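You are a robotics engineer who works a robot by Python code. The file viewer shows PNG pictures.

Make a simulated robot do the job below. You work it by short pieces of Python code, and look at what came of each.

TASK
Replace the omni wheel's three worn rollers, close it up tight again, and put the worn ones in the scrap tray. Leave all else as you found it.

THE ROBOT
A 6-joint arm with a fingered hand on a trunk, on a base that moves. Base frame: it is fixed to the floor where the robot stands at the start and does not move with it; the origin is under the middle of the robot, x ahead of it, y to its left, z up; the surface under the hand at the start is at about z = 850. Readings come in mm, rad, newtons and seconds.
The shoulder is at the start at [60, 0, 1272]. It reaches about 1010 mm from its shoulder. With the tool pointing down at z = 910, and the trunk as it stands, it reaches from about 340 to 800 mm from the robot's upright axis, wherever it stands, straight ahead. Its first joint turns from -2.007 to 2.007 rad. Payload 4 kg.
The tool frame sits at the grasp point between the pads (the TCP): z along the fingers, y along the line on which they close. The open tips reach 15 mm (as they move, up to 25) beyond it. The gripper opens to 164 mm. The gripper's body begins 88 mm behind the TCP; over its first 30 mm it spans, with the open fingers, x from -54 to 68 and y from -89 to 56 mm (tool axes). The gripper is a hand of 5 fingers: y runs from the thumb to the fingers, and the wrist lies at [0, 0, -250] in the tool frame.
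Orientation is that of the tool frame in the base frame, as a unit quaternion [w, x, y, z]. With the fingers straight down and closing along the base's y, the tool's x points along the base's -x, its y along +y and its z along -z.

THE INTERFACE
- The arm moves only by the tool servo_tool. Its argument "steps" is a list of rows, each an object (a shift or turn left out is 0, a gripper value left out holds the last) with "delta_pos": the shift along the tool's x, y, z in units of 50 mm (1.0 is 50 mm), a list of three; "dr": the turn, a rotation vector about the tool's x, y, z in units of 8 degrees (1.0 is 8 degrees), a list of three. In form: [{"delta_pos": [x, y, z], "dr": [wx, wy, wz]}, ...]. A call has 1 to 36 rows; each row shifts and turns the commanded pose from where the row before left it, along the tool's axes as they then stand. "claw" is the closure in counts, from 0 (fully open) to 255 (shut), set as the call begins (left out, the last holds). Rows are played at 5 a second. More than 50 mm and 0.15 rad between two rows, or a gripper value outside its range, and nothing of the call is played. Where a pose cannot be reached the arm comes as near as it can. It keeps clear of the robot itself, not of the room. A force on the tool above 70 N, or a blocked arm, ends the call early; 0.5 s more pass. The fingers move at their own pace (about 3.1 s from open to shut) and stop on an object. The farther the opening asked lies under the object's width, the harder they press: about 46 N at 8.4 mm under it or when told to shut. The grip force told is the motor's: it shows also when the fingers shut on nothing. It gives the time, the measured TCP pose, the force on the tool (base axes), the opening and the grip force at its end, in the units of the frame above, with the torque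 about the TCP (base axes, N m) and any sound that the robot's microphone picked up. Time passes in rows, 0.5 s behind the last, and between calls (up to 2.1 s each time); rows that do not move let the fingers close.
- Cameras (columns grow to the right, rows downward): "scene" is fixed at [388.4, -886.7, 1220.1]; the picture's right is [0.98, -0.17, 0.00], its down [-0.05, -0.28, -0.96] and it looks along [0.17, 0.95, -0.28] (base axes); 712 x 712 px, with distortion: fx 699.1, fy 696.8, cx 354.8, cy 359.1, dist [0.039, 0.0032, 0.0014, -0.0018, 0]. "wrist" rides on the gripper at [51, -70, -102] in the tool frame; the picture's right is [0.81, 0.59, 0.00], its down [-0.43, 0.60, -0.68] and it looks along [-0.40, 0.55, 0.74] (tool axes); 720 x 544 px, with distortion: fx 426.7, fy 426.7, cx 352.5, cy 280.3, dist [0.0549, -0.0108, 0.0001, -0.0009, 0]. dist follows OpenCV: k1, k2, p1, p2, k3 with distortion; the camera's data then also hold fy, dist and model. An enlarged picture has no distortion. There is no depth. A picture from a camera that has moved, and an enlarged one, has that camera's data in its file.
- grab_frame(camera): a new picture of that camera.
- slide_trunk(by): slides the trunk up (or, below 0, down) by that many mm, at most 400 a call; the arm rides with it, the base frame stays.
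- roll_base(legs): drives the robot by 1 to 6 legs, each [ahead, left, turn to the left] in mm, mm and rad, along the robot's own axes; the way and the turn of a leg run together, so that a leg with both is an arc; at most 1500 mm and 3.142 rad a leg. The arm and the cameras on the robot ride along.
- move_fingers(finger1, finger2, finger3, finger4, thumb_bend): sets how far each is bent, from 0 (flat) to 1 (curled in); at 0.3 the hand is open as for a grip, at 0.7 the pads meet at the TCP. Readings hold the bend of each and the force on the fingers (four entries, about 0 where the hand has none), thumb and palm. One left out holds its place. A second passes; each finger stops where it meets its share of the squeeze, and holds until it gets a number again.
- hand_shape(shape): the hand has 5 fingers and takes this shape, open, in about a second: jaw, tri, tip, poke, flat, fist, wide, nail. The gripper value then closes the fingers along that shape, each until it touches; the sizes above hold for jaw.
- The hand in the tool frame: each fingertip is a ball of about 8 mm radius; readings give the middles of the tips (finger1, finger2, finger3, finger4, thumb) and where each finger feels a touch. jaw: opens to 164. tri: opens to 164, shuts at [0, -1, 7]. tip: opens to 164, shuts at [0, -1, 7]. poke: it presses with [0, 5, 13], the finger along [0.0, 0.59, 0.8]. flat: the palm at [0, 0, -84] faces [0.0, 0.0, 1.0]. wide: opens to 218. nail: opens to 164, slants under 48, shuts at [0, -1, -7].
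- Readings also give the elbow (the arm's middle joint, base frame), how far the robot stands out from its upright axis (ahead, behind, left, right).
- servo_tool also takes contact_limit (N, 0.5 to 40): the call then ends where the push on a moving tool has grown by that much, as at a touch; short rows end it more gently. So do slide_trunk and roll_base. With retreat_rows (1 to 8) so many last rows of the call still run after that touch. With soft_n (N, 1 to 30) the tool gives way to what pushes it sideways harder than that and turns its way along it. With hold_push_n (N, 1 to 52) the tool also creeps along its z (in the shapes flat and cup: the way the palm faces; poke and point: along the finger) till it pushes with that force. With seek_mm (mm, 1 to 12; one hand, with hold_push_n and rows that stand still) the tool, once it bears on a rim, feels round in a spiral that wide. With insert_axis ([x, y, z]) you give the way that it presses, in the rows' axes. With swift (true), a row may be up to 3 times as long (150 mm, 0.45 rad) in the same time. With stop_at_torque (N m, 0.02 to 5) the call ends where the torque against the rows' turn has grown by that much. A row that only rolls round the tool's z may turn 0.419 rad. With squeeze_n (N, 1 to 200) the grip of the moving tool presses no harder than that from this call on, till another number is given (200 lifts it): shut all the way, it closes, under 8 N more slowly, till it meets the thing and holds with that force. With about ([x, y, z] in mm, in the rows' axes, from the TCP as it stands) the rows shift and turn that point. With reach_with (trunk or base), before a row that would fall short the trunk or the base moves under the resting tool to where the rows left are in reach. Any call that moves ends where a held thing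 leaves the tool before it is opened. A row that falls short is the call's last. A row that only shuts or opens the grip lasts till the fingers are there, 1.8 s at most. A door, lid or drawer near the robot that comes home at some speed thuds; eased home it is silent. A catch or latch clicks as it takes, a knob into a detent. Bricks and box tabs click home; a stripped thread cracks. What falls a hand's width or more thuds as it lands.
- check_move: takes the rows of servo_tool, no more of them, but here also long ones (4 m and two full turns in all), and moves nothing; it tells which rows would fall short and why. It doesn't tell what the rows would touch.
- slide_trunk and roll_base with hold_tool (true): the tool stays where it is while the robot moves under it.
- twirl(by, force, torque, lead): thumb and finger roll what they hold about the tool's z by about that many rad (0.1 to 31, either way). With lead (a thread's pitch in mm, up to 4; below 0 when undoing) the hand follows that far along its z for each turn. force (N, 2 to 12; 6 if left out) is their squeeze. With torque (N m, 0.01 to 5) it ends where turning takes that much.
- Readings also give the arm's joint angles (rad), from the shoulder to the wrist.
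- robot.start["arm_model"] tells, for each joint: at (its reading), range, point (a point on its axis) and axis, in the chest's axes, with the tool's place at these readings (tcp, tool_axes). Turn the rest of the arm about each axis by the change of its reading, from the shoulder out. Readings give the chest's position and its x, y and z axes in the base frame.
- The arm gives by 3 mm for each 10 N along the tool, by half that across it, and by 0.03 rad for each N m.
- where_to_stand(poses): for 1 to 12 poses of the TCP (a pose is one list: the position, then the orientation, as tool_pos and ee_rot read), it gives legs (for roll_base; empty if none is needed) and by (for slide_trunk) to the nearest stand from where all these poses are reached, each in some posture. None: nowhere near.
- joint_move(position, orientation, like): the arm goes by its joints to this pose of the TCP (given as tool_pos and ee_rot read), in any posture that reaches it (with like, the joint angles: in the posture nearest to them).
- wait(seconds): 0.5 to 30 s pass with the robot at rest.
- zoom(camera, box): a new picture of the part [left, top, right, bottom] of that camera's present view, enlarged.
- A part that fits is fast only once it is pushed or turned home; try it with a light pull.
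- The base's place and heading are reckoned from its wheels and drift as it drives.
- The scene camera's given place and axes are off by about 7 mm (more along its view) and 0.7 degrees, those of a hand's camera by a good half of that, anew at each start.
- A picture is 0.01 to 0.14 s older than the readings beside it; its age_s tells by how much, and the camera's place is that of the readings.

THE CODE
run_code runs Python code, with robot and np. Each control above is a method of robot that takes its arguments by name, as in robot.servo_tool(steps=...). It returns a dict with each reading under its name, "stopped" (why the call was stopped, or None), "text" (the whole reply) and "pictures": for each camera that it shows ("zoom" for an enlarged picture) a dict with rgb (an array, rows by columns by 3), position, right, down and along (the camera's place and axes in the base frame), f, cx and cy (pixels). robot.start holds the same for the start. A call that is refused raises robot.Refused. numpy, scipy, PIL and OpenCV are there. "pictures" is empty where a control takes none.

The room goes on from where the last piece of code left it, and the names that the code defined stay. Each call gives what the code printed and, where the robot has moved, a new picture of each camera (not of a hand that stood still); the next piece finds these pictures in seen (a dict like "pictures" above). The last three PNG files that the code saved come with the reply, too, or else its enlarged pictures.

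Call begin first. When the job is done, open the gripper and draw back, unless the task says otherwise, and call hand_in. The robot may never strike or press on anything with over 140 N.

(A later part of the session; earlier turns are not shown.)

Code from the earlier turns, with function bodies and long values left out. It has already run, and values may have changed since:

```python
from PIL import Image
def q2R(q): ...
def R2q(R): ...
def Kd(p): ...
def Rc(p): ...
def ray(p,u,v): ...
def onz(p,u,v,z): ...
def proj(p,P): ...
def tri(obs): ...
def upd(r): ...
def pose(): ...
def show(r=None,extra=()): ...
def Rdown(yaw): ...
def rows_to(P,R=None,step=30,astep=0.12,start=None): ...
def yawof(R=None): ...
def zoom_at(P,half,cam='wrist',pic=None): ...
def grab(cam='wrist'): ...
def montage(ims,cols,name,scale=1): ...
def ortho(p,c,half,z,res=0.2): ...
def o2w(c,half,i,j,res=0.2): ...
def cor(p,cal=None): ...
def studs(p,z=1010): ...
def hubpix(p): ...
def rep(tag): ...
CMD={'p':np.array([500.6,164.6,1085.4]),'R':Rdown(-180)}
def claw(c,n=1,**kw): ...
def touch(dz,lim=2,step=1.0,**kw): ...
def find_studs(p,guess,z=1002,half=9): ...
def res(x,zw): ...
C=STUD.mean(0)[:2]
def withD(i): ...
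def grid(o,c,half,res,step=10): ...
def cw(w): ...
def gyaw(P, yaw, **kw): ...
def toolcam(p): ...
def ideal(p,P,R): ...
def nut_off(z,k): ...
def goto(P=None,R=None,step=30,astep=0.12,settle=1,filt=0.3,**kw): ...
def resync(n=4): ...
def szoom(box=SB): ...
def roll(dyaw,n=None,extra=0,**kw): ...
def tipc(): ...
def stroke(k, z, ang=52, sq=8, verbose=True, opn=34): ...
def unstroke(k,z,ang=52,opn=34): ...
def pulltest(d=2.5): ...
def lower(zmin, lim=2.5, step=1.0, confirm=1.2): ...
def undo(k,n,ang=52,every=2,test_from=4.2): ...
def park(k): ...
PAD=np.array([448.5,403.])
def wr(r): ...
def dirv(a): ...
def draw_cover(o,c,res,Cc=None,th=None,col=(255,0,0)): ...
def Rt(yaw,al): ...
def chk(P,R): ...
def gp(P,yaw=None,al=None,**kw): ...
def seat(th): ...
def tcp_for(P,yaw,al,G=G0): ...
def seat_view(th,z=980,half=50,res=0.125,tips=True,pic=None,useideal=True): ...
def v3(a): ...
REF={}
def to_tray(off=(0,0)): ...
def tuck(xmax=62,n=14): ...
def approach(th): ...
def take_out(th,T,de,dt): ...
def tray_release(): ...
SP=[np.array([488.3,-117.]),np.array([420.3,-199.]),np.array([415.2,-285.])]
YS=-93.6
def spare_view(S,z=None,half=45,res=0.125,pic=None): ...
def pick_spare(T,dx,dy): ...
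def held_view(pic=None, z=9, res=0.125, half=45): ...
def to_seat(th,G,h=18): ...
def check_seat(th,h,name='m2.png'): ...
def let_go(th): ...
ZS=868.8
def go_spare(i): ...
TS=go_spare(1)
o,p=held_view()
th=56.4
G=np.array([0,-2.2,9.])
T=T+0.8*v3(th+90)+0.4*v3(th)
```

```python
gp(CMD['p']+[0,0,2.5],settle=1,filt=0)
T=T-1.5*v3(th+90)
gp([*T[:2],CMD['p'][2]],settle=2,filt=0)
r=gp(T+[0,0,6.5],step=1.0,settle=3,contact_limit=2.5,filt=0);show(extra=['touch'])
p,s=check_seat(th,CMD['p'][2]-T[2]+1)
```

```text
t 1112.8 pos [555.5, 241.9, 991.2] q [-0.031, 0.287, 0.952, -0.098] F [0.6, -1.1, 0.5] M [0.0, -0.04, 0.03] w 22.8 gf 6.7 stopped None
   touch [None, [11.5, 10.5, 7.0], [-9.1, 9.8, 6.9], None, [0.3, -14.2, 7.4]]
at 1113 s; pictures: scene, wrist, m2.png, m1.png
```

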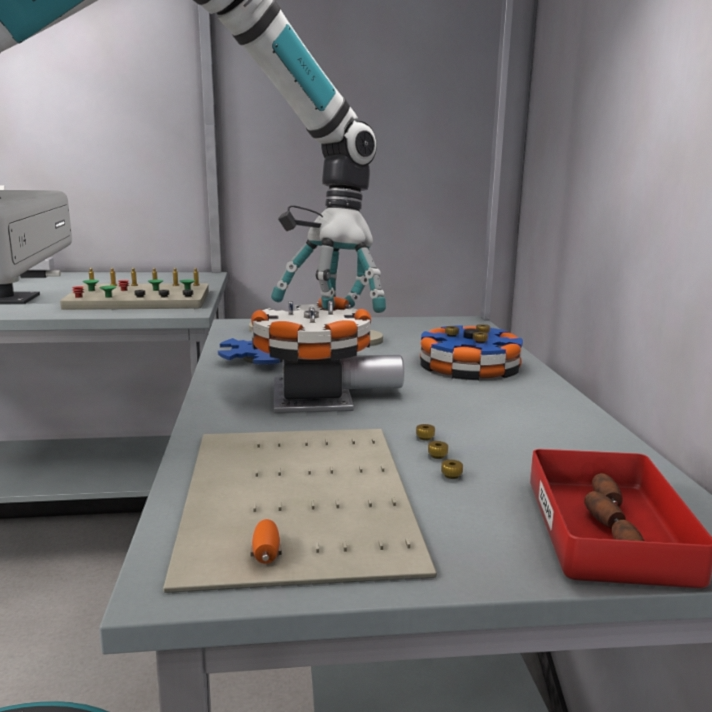

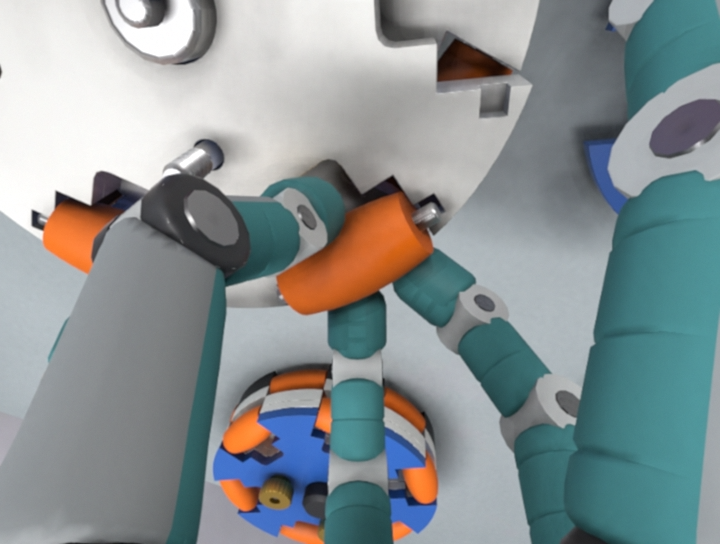

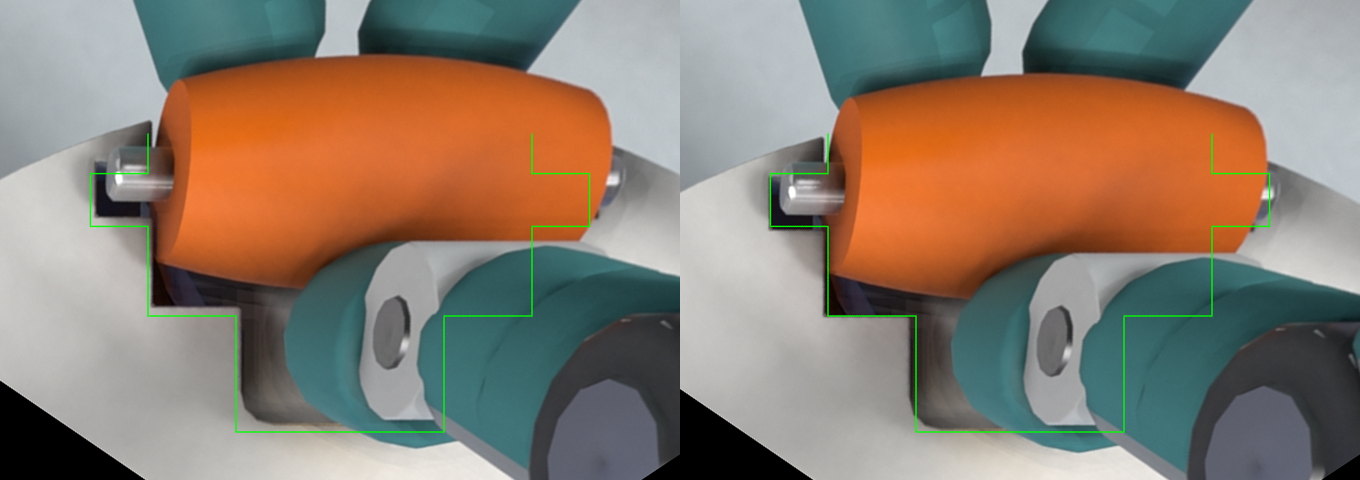

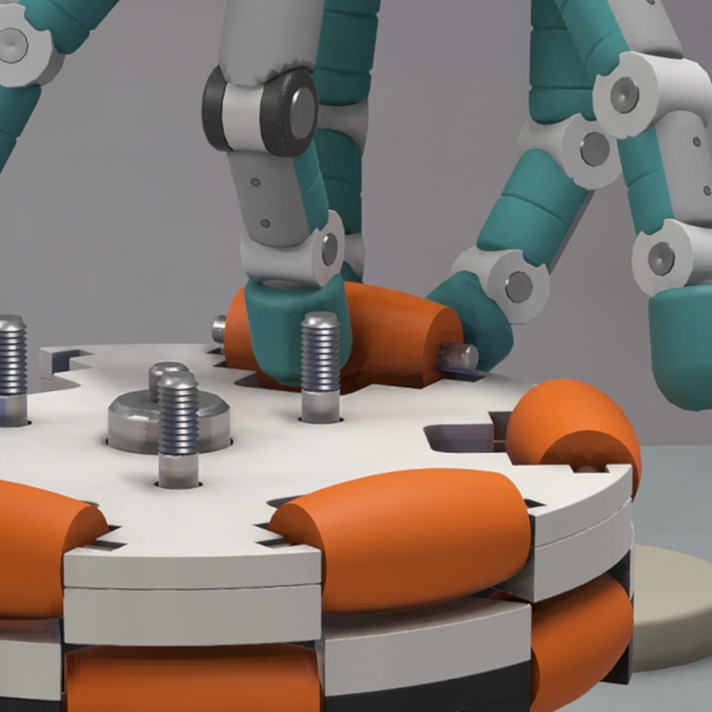

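```python
r=lower(T[2]-3.5,lim=2.5,step=0.8);show(extra=['touch','finger forces']);print(CMD['p']-T)
p,s=check_seat(th,0)
```

```text
STOPPED stopped in row 13: the force on the tool changed by as much as was asked; the commanded pose now lies on the row's line, as far along as the tool got
t 1117.3 pos [556.3, 242.6, 982.7] q [-0.031, 0.287, 0.952, -0.099] F [-1.4, -0.8, 2.4] M [0.0, -0.01, -0.03] w 23.2 gf 7.2 stopped None
   touch [None, [11.1, 9.6, 6.8], [-10.5, 9.8, 5.8], None, [1.2, -14.5, 6.6]]
   finger forces [0.0, 3.4, 5.2, 0.1, 8.9, 0.0]
[ 0.     0.    -3.046]
at 1117 s; pictures: scene, wrist, m2.png, m1.png
```

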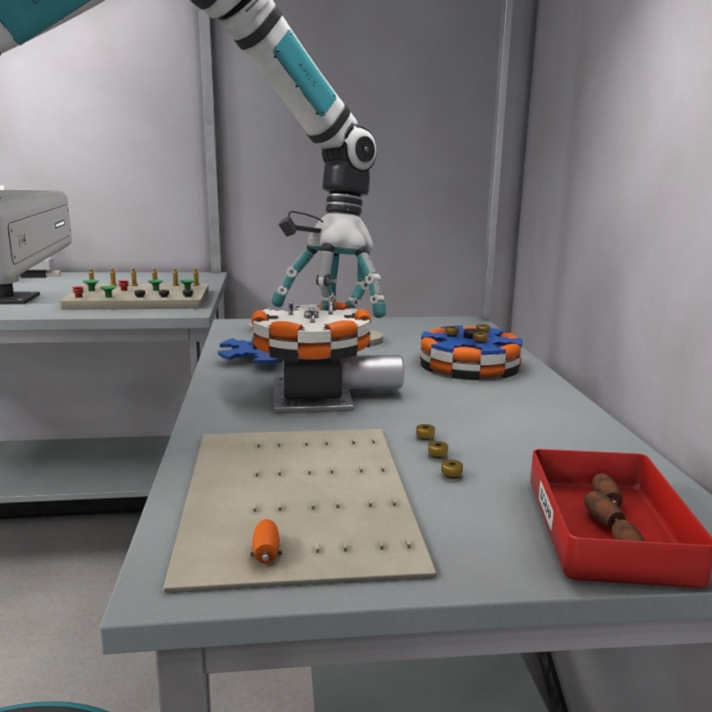

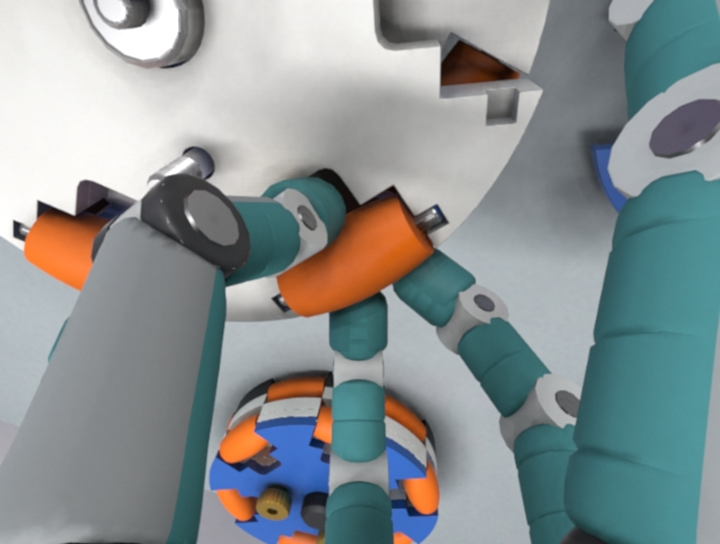

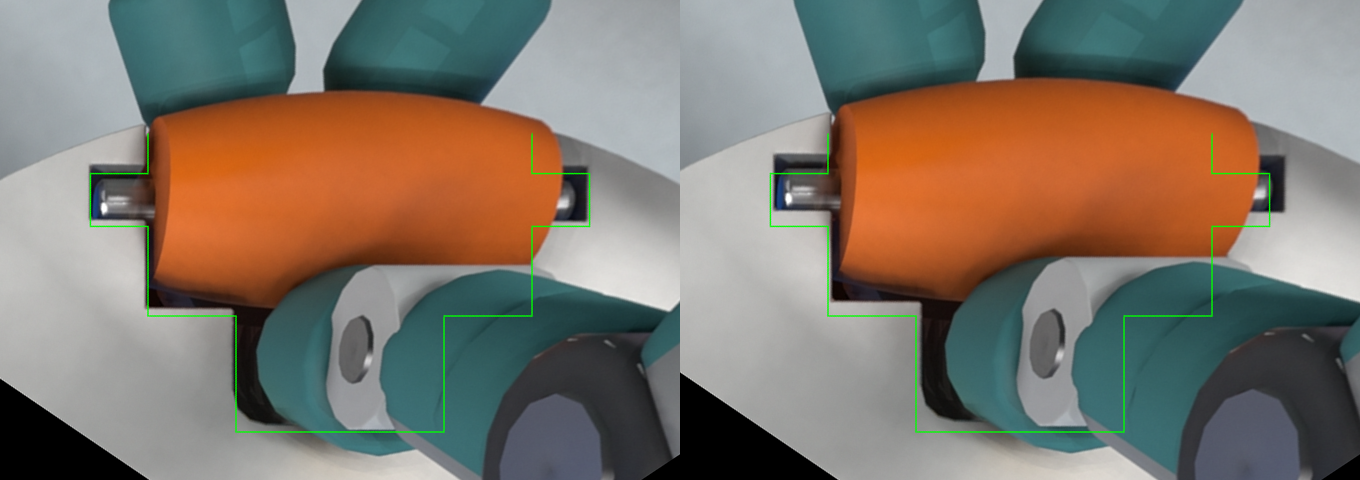

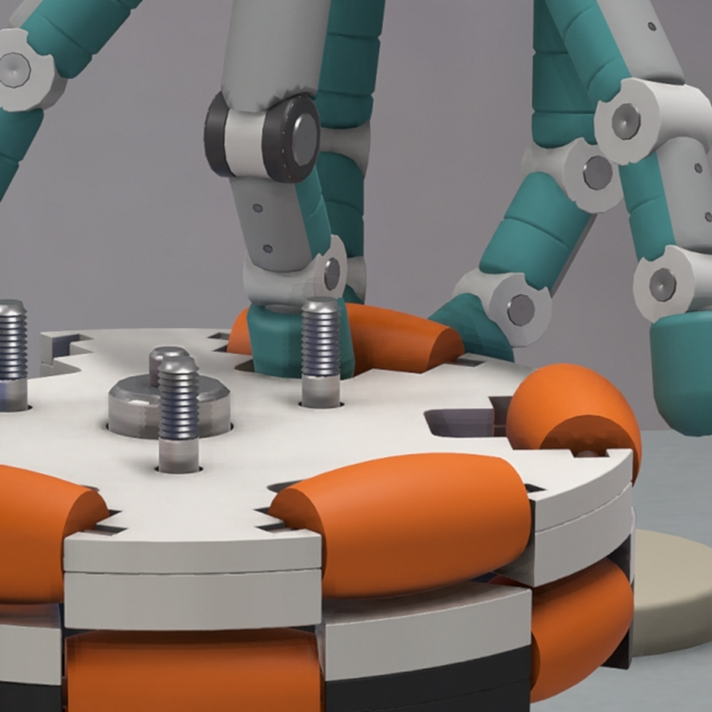

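```python
gp(CMD['p']+[0,0,1.0],settle=1,filt=0)
let_go(th)
TS=go_spare(2)
```

```text
t 1120.0 pos [557.8, 244.7, 984.0] q [-0.031, 0.287, 0.952, -0.098] F [-0.1, 0.6, 0.0] M [-0.02, 0.04, 0.01] w 32.4 gf 0.1 stopped None
   touch [None, None, None, None, [0.2, -31.5, 11.4]]
   finger forces [0.0, 0.1, 0.1, 0.0, 0.4, 0.0]
t 1123.6 pos [557.4, 243.8, 1005.7] q [-0.031, 0.287, 0.952, -0.098] F [-0.4, 1.6, -0.5] M [0.0, -0.02, 0.0] w 32.8 gf 0.0 stopped None
t 1134.4 pos [418.7, -286.6, 901.9] q [-0.003, 0.728, 0.686, 0.0] F [0.3, 0.3, 0.7] M [-0.01, 0.02, 0.04] w 38.7 gf 0.0 stopped None
at 1134 s; pictures: scene, wrist, m1.png, m2.png
```

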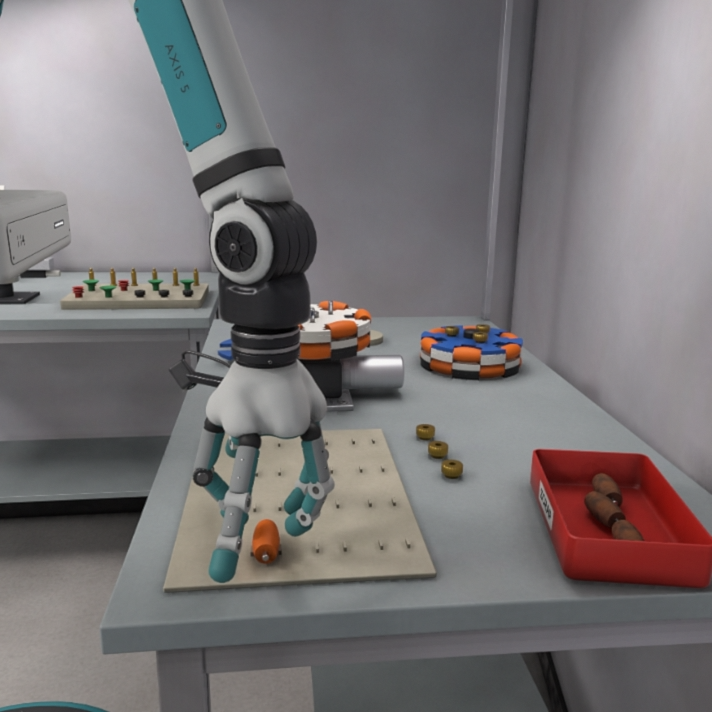

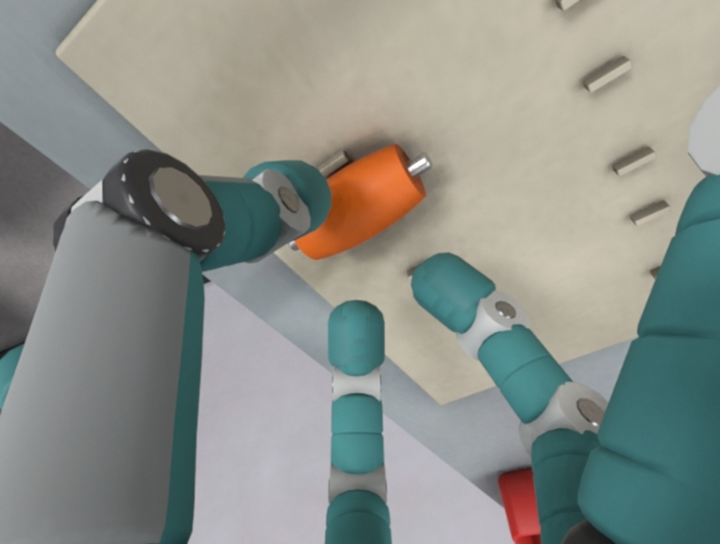

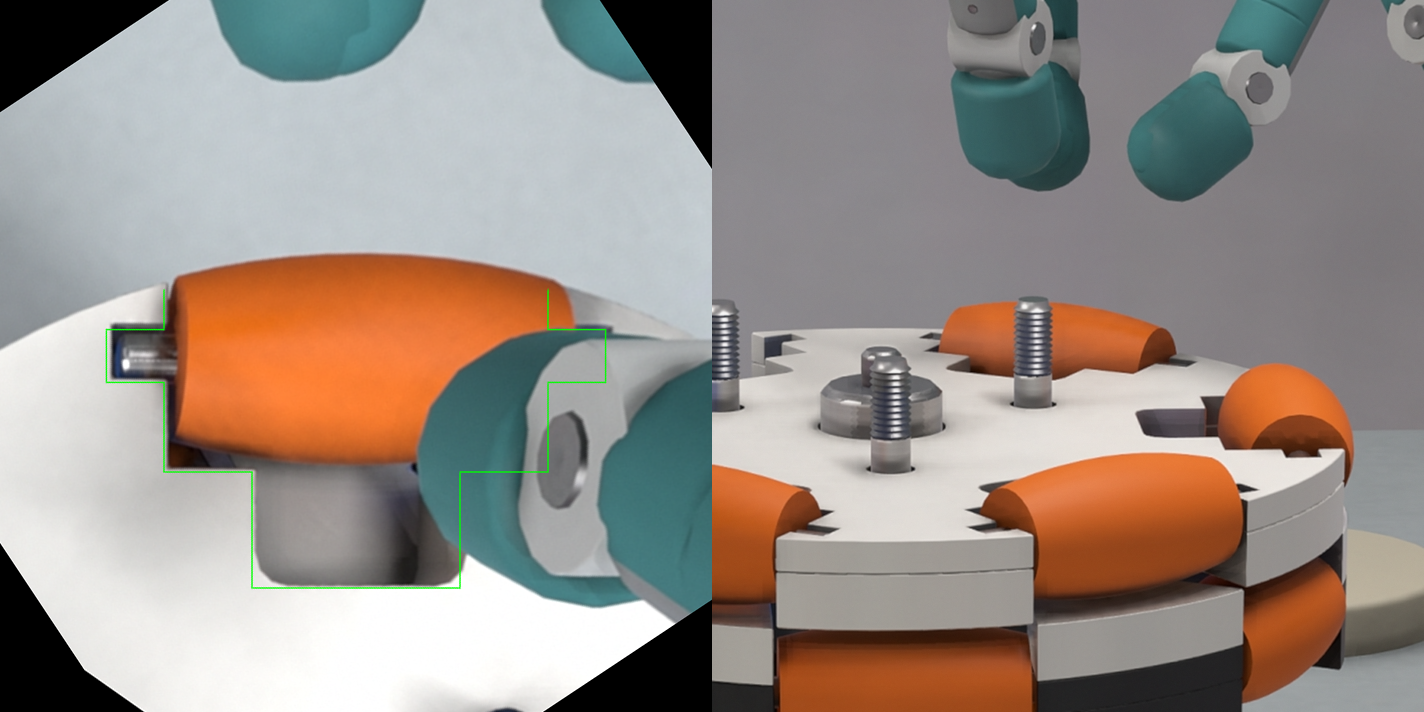

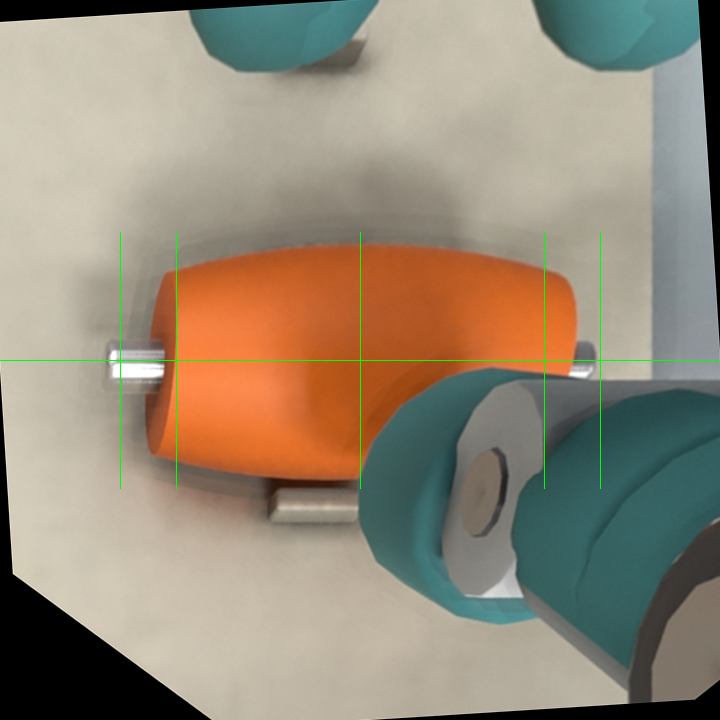

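```python
pick_spare(TS+[0,0,0.7],-1.7,-0.5)
o,p=held_view()
montage([o,held_view(REF[-63.6]['z'])[0]],2,'m3.png')
th=116.4
G=np.array([0,-2.2,9.])
T=to_seat(th,G,h=15)
p,s=check_seat(th,15)
```

```text
t 1137.8 pos [417.0, -284.1, 879.0] q [-0.003, 0.728, 0.686, 0.0] F [0.2, 0.5, -1.1] M [0.0, -0.03, 0.01] w 33.4 gf 0.0 stopped None
   finger forces [0.0, 0.0, 0.0, 0.0, 0.0, 0.0]
   touch None
t 1140.0 pos [417.4, -282.1, 879.6] q [-0.003, 0.728, 0.686, 0.0] F [0.3, -0.1, 0.3] M [0.0, 0.01, -0.01] w 25.1 gf 7.1 stopped None
   fingertips [[91.1, -29.1, 3.9], [11.2, 15.3, 5.8], [-11.2, 15.7, 6.1], [-96.3, -30.8, 3.4], [-0.4, -19.8, 6.5]]
   finger forces [0.0, 3.3, 3.0, 0.1, 6.0, 0.0]
   touch [None, [9.8, 10.3, 7.6], [-9.7, 9.4, 8.2], None, [0.0, -14.8, 7.9]]
t 1142.2 pos [417.2, -281.9, 894.7] q [-0.003, 0.728, 0.686, 0.0] F [0.3, 0.4, -0.6] M [0.0, 0.0, 0.03] w 25.1 gf 6.9 stopped None
   finger forces [0.0, 3.3, 2.7, 0.0, 5.4, 0.1]
   touch [None, [9.6, 9.5, 7.8], [-9.9, 9.9, 7.9], None, [-0.3, -14.8, 8.0]]
t 1143.7 pos [418.8, -282.0, 924.9] q [-0.003, 0.728, 0.686, 0.0] F [-0.3, 0.5, -0.4] M [0.01, 0.02, 0.02] w 25.1 gf 6.7 stopped None
   finger forces [0.1, 3.3, 2.5, 0.0, 5.5, 0.0]
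   touch [None, [10.3, 10.8, 7.6], [-11.0, 9.8, 7.6], None, [0.6, -15.3, 7.6]]
t 1155.8 pos [470.2, 247.4, 1002.0] q [0.027, -0.227, 0.969, -0.099] F [-0.2, 0.2, -0.6] M [0.0, 0.01, 0.0] w 26.2 gf 6.5 stopped None
   touch [None, [10.9, 10.5, 8.4], [-10.1, 10.0, 8.4], None, [-0.4, -15.2, 8.4]]
at 1156 s; pictures: scene, wrist, m3.png, m2.png, m1.png
```

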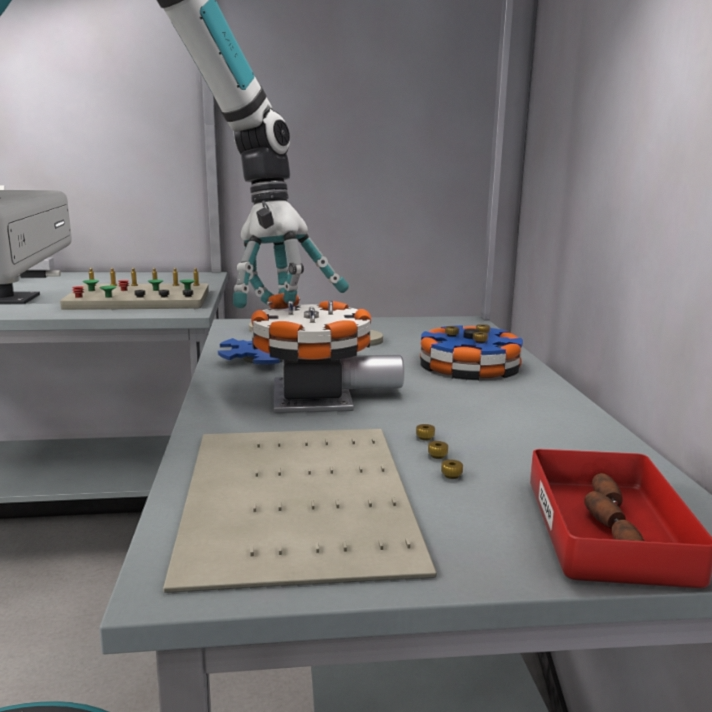

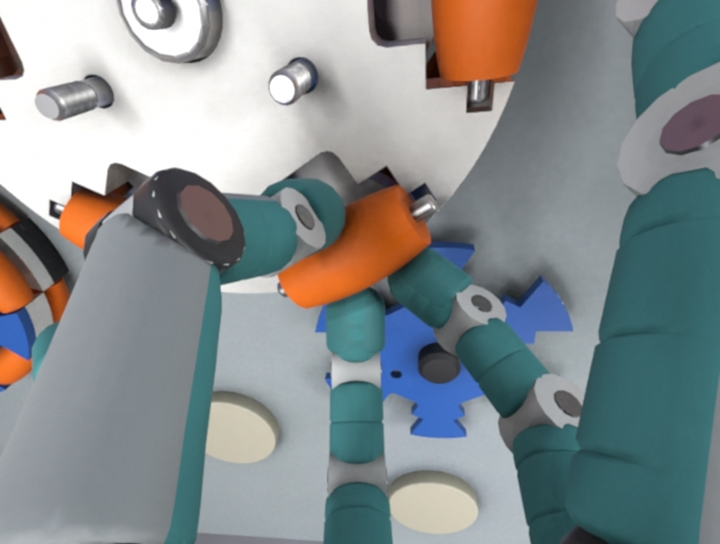

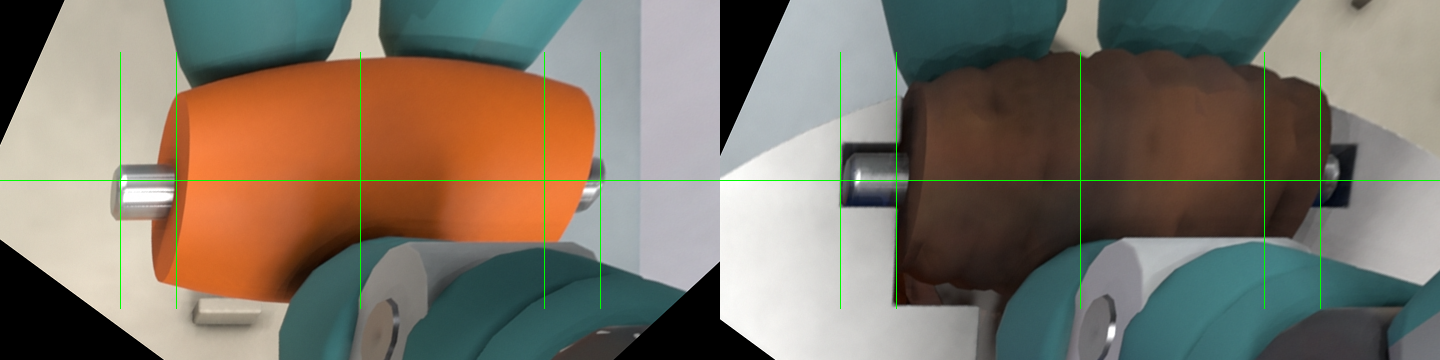

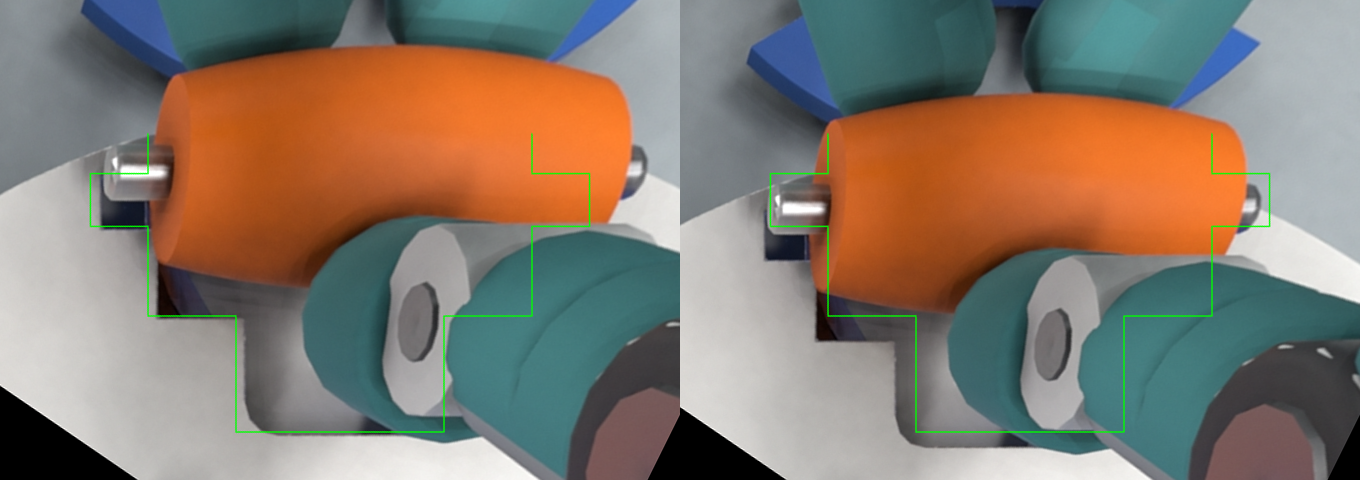

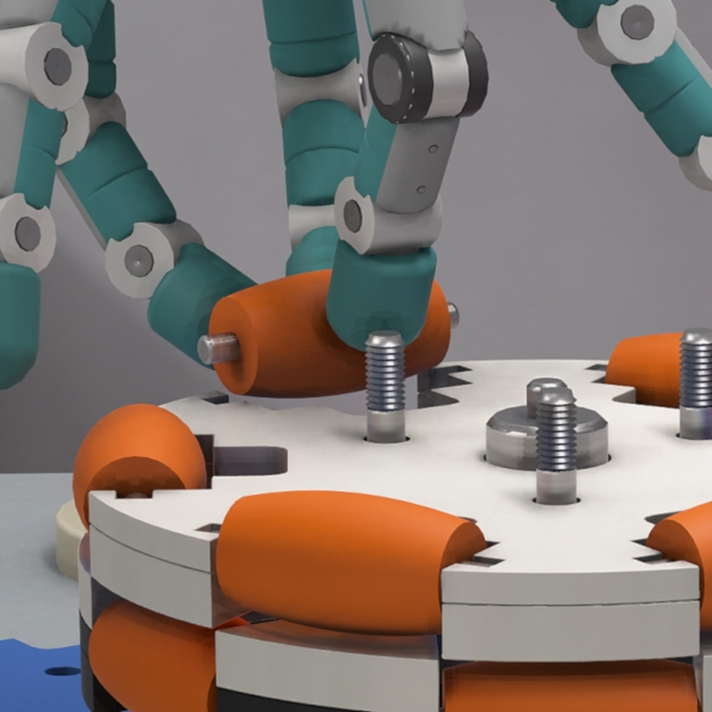

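```python
T=T-2.0*v3(th+90)+0.6*v3(th)
gp(T+[0,0,15],settle=2,filt=0)
r=gp(T+[0,0,7.5],step=1.2,settle=3,contact_limit=2.5,filt=0);show(extra=['touch'])
p,s=check_seat(th,CMD['p'][2]-T[2]-0.5)
```

```text
t 1158.7 pos [472.5, 250.9, 993.7] q [0.026, -0.227, 0.968, -0.099] F [-2.3, -0.5, 0.5] M [0.0, 0.02, 0.02] w 26.9 gf 6.7 stopped None
   touch [None, [10.3, 9.8, 8.0], [-9.9, 8.6, 7.6], None, [0.1, -14.7, 7.9]]
at 1159 s; pictures: scene, wrist, m2.png, m1.png
```

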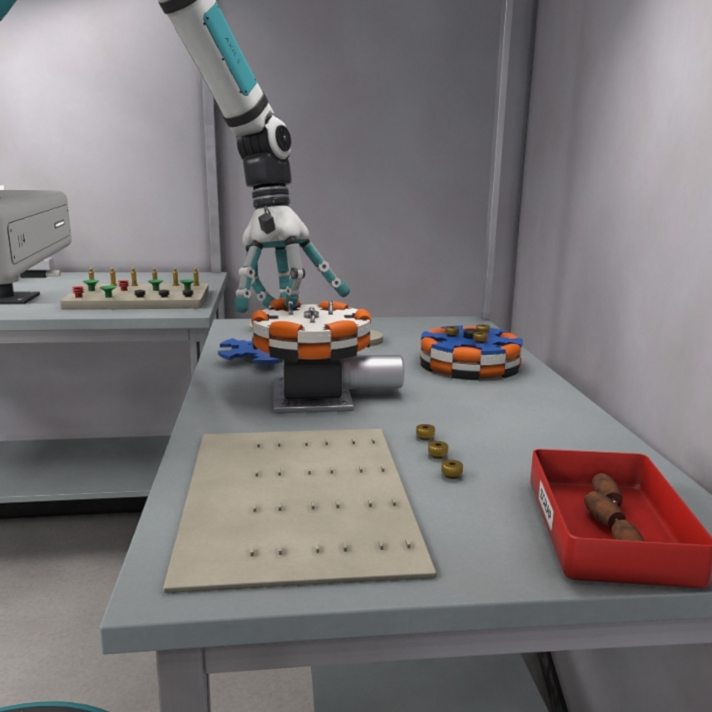

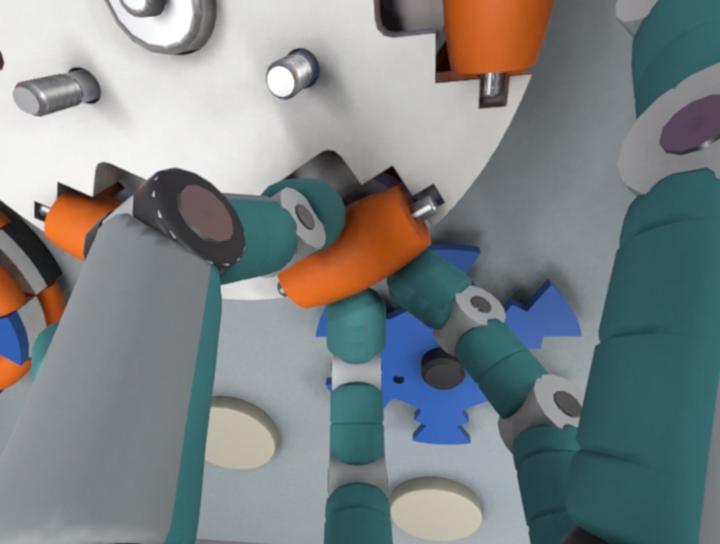

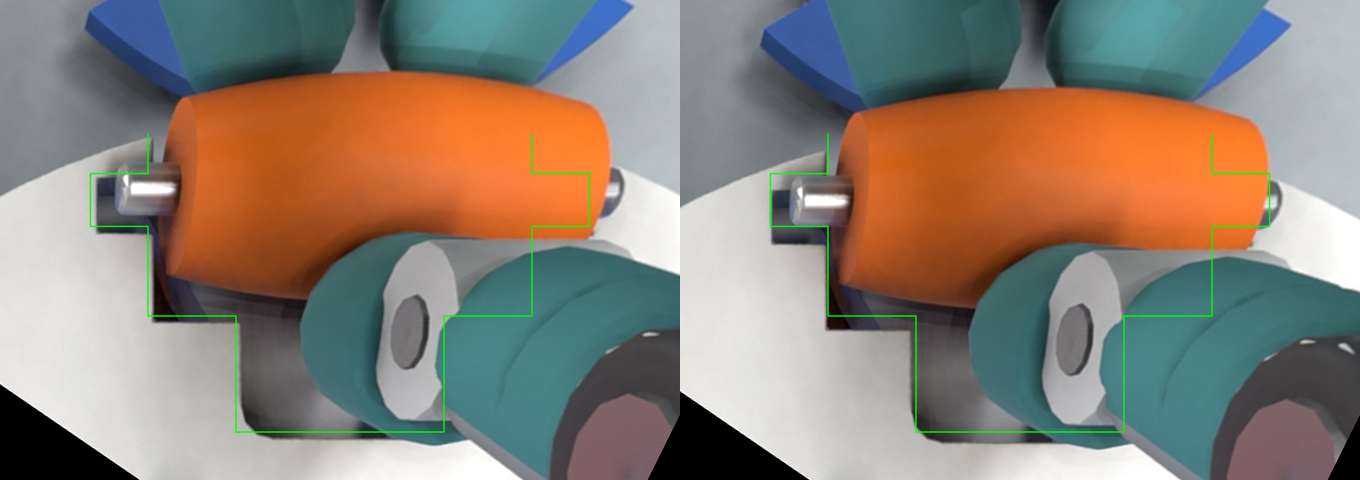

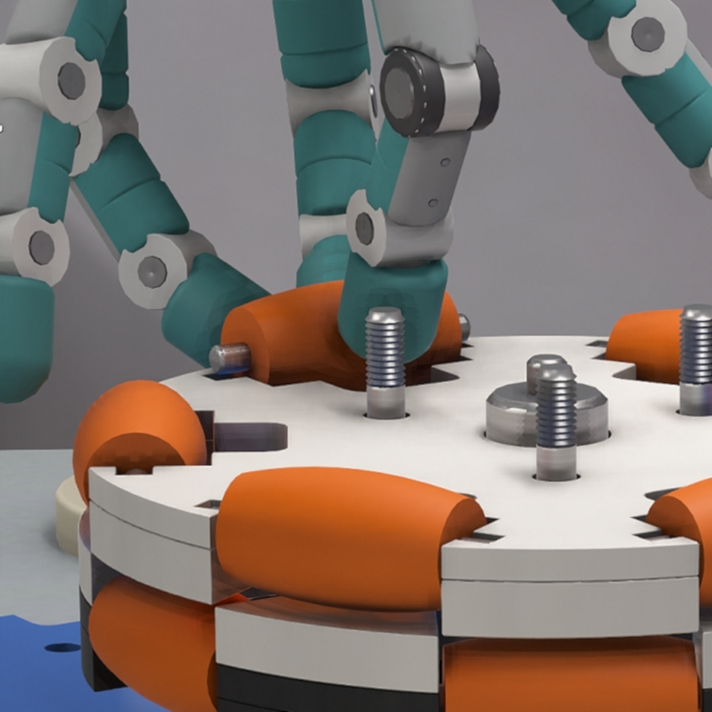

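```python
T=T+0.9*v3(th+90)-0.3*v3(th)
gp([*T[:2],CMD['p'][2]],settle=2,filt=0);show()
r=lower(T[2]-3,lim=2.5,step=0.8);show(extra=['touch','finger forces']);print(CMD['p']-T)
p,s=check_seat(th,0)
```

```text
t 1159.4 pos [472.7, 248.9, 992.1] q [0.027, -0.227, 0.969, -0.099] F [0.3, 0.2, -1.2] M [-0.05, 0.02, 0.02] w 27.2 gf 7.1 stopped None
STOPPED stopped in row 12: the force on the tool changed by as much as was asked; the commanded pose now lies on the row's line, as far along as the tool got
t 1162.8 pos [472.5, 250.3, 986.6] q [0.027, -0.227, 0.969, -0.099] F [-0.3, -0.4, 1.5] M [-0.06, 0.0, 0.02] w 25.6 gf 7.3 stopped None
   touch [None, [10.2, 9.7, 8.2], [-10.6, 9.1, 7.6], None, [-0.3, -15.1, 7.5]]
   finger forces [0.0, 2.8, 2.5, 0.1, 5.9, 0.0]
[0.    0.    1.254]
at 1163 s; pictures: scene, wrist, m2.png, m1.png
```

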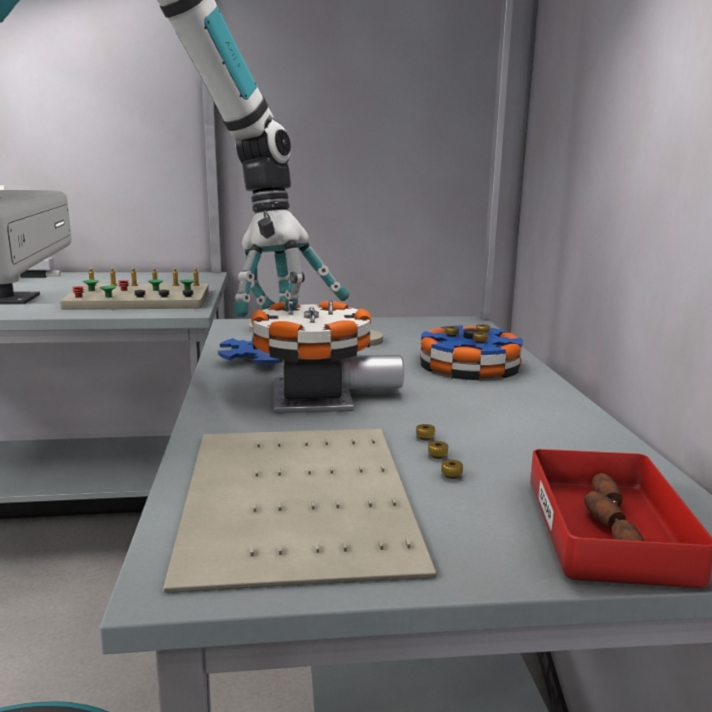

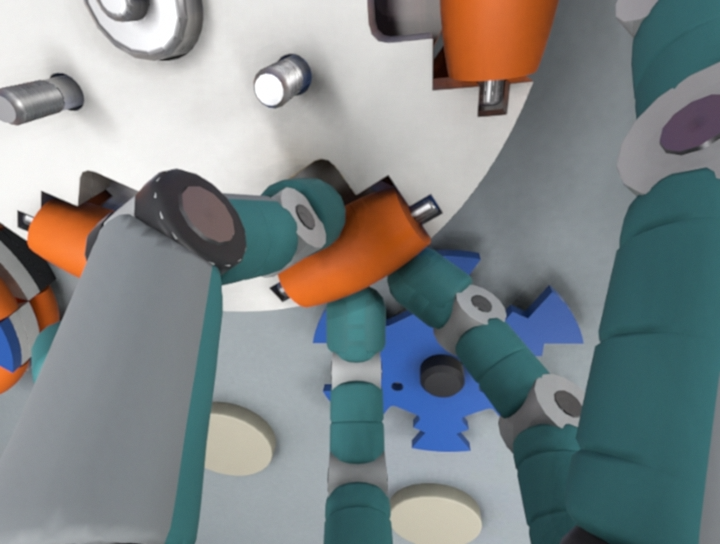

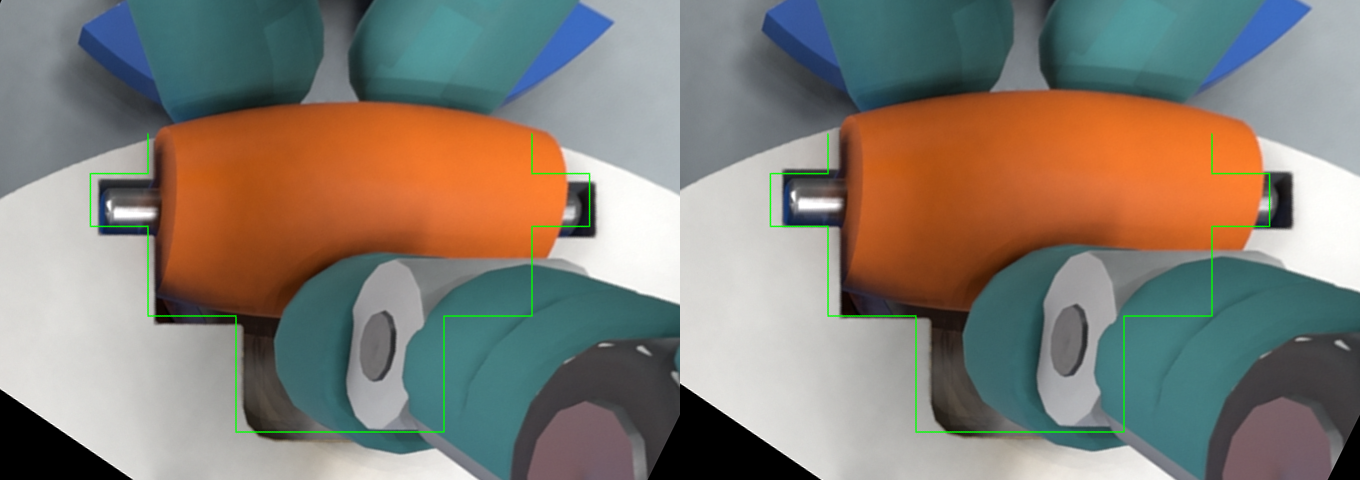

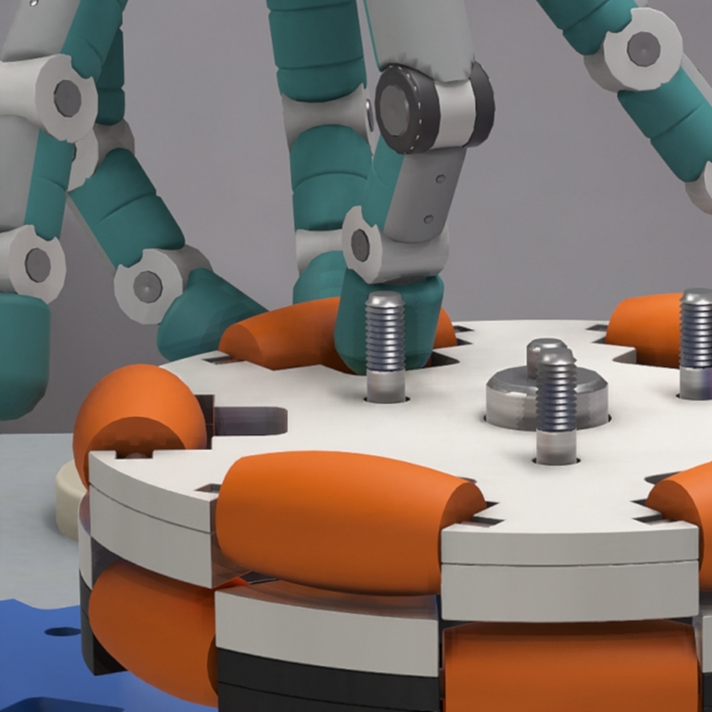

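```python
let_go(th)
gp([*CMD['p'][:2],1080],step=20,claw=0)
gp([*(C+Rdown(0)[:2,:2]@[20,-25]),1120],0,0,step=25,settle=3)
wo1=grab();zo1=zoom_at([*C,980],180,pic=wo1)
Image.fromarray(grid(ortho(cor(zo1),C,100,980,0.2),C,100,0.2)).save('m2.png')
ims=[]
for yaw,P in [(-100,[400,310,1060]),(-190,[600,310,1060])]:
    gp(P,yaw,0,step=25,settle=2)
    ims.append(zoom_at([*C,965],130)['rgb'])
montage(ims,2,'m3.png')
```

```text
t 1164.8 pos [472.7, 251.1, 987.4] q [0.027, -0.227, 0.969, -0.099] F [-0.1, -0.9, -1.0] M [0.04, 0.01, 0.05] w 32.5 gf 0.1 stopped None
   touch None
   finger forces [0.0, 0.1, 0.1, 0.0, 0.0, 0.0]
t 1168.4 pos [473.1, 251.8, 1008.2] q [0.027, -0.227, 0.969, -0.099] F [0.7, 0.0, -0.1] M [-0.02, -0.01, 0.01] w 32.5 gf 0.0 stopped None
at 1180 s; pictures: scene, wrist, m1.png, m2.png, m3.png
```

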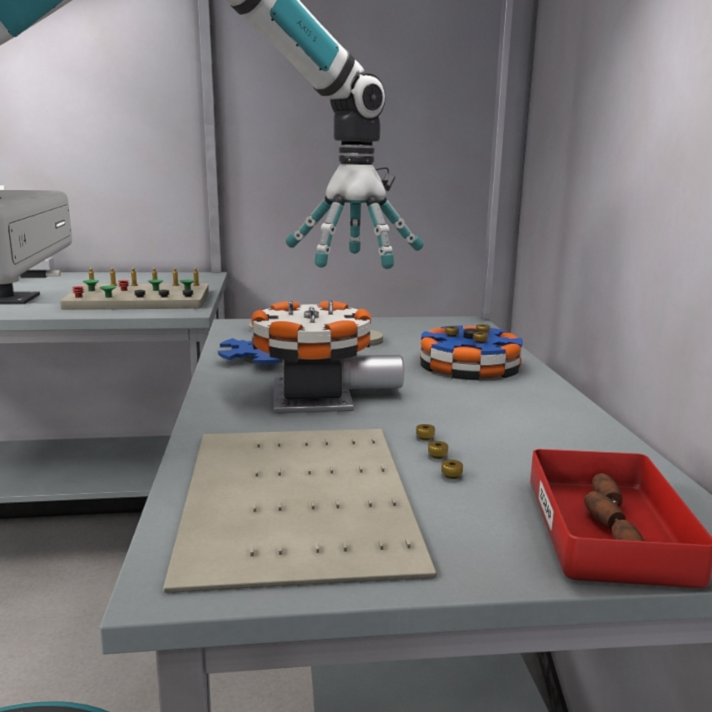

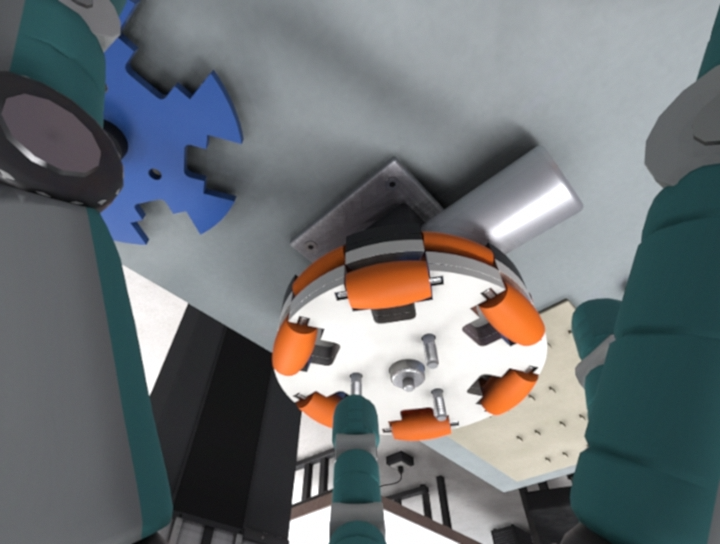

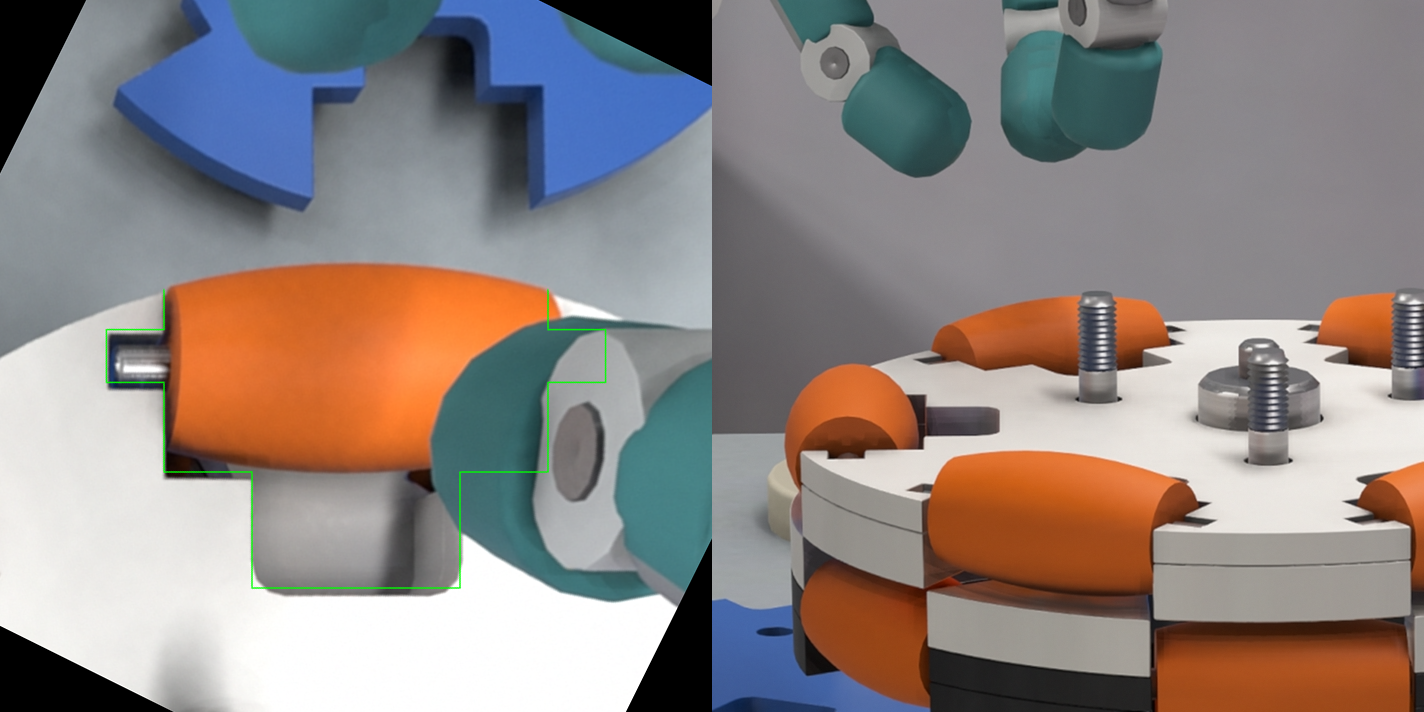

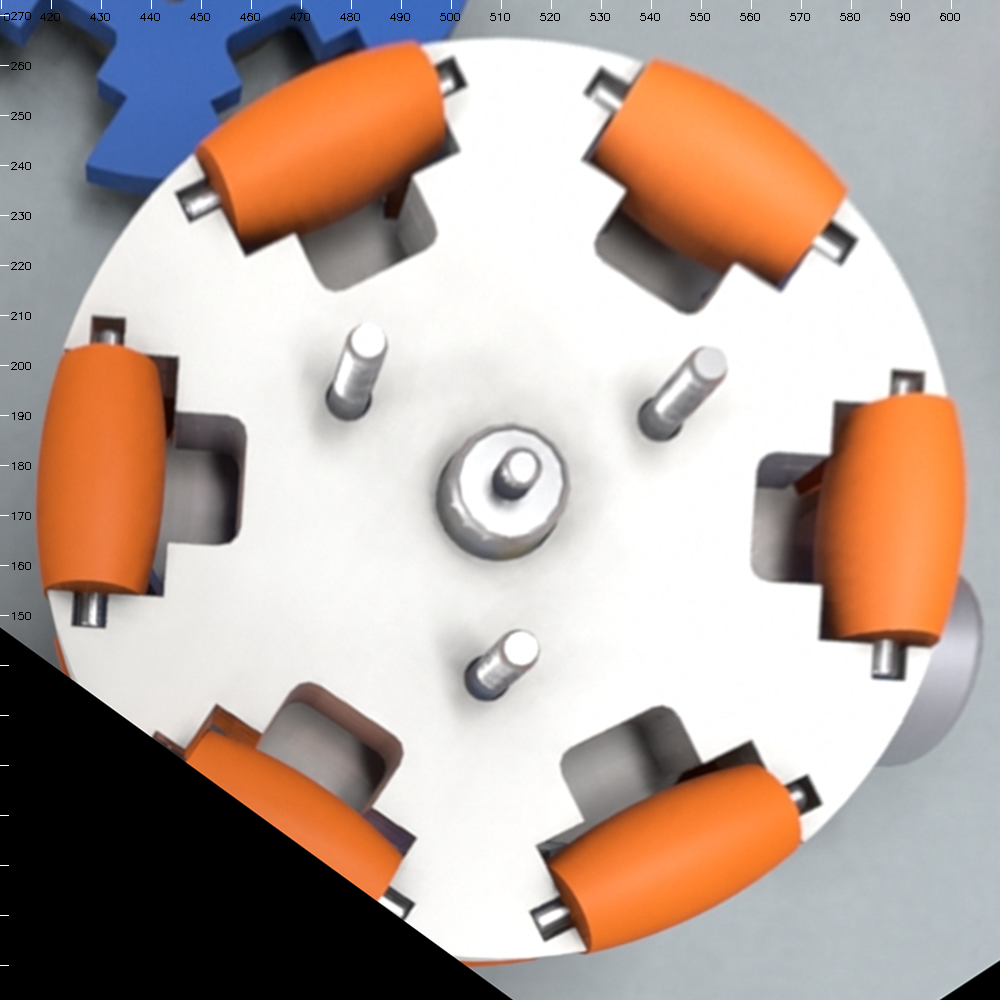

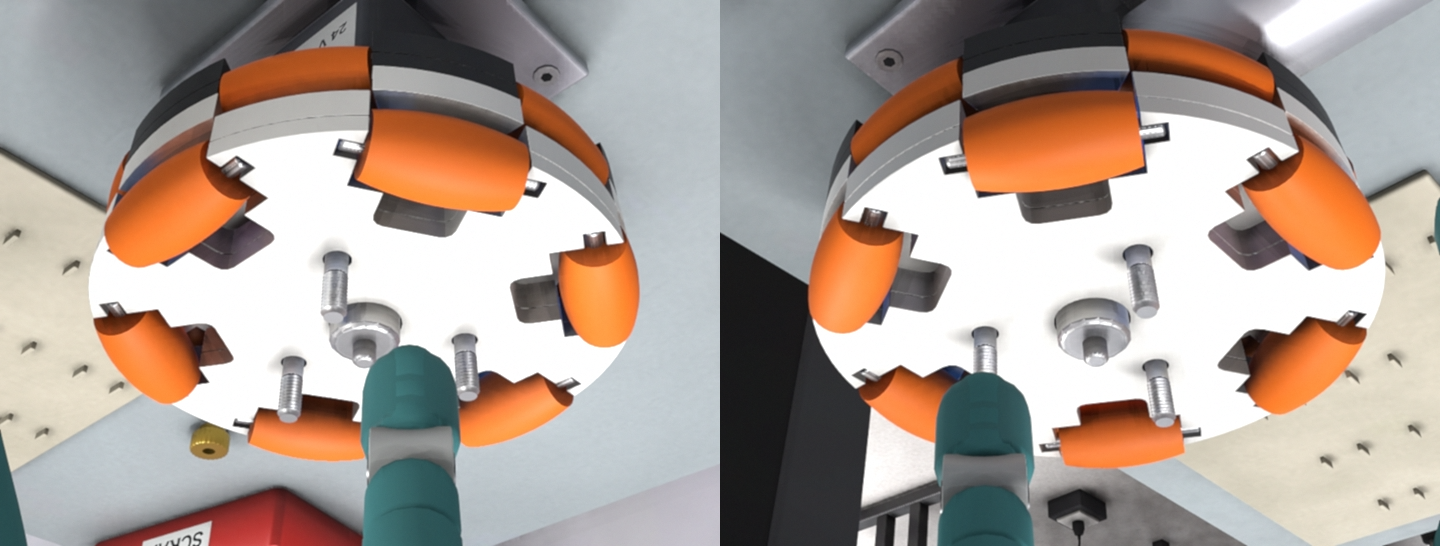

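```python
YK=-63.6
gp([*PAD,1060],YK,0,step=25)
gp([*PAD,935],step=20,settle=3,claw=cw(46));show()
w=grab();q=ideal(w,CMD['p'],CMD['R'])
o=ortho(q,PAD,110,872.5,0.25)
Image.fromarray(draw_cover(o,PAD,.25,Cc=PAD)).save('m1.png')
```

```text
t 1186.8 pos [448.3, 402.5, 933.2] q [0.0, 0.526, 0.85, 0.001] F [-0.9, 1.3, 0.7] M [-0.02, -0.02, 0.02] w 49.9 gf 2.2 stopped None
at 1187 s; pictures: scene, wrist, m1.png
```

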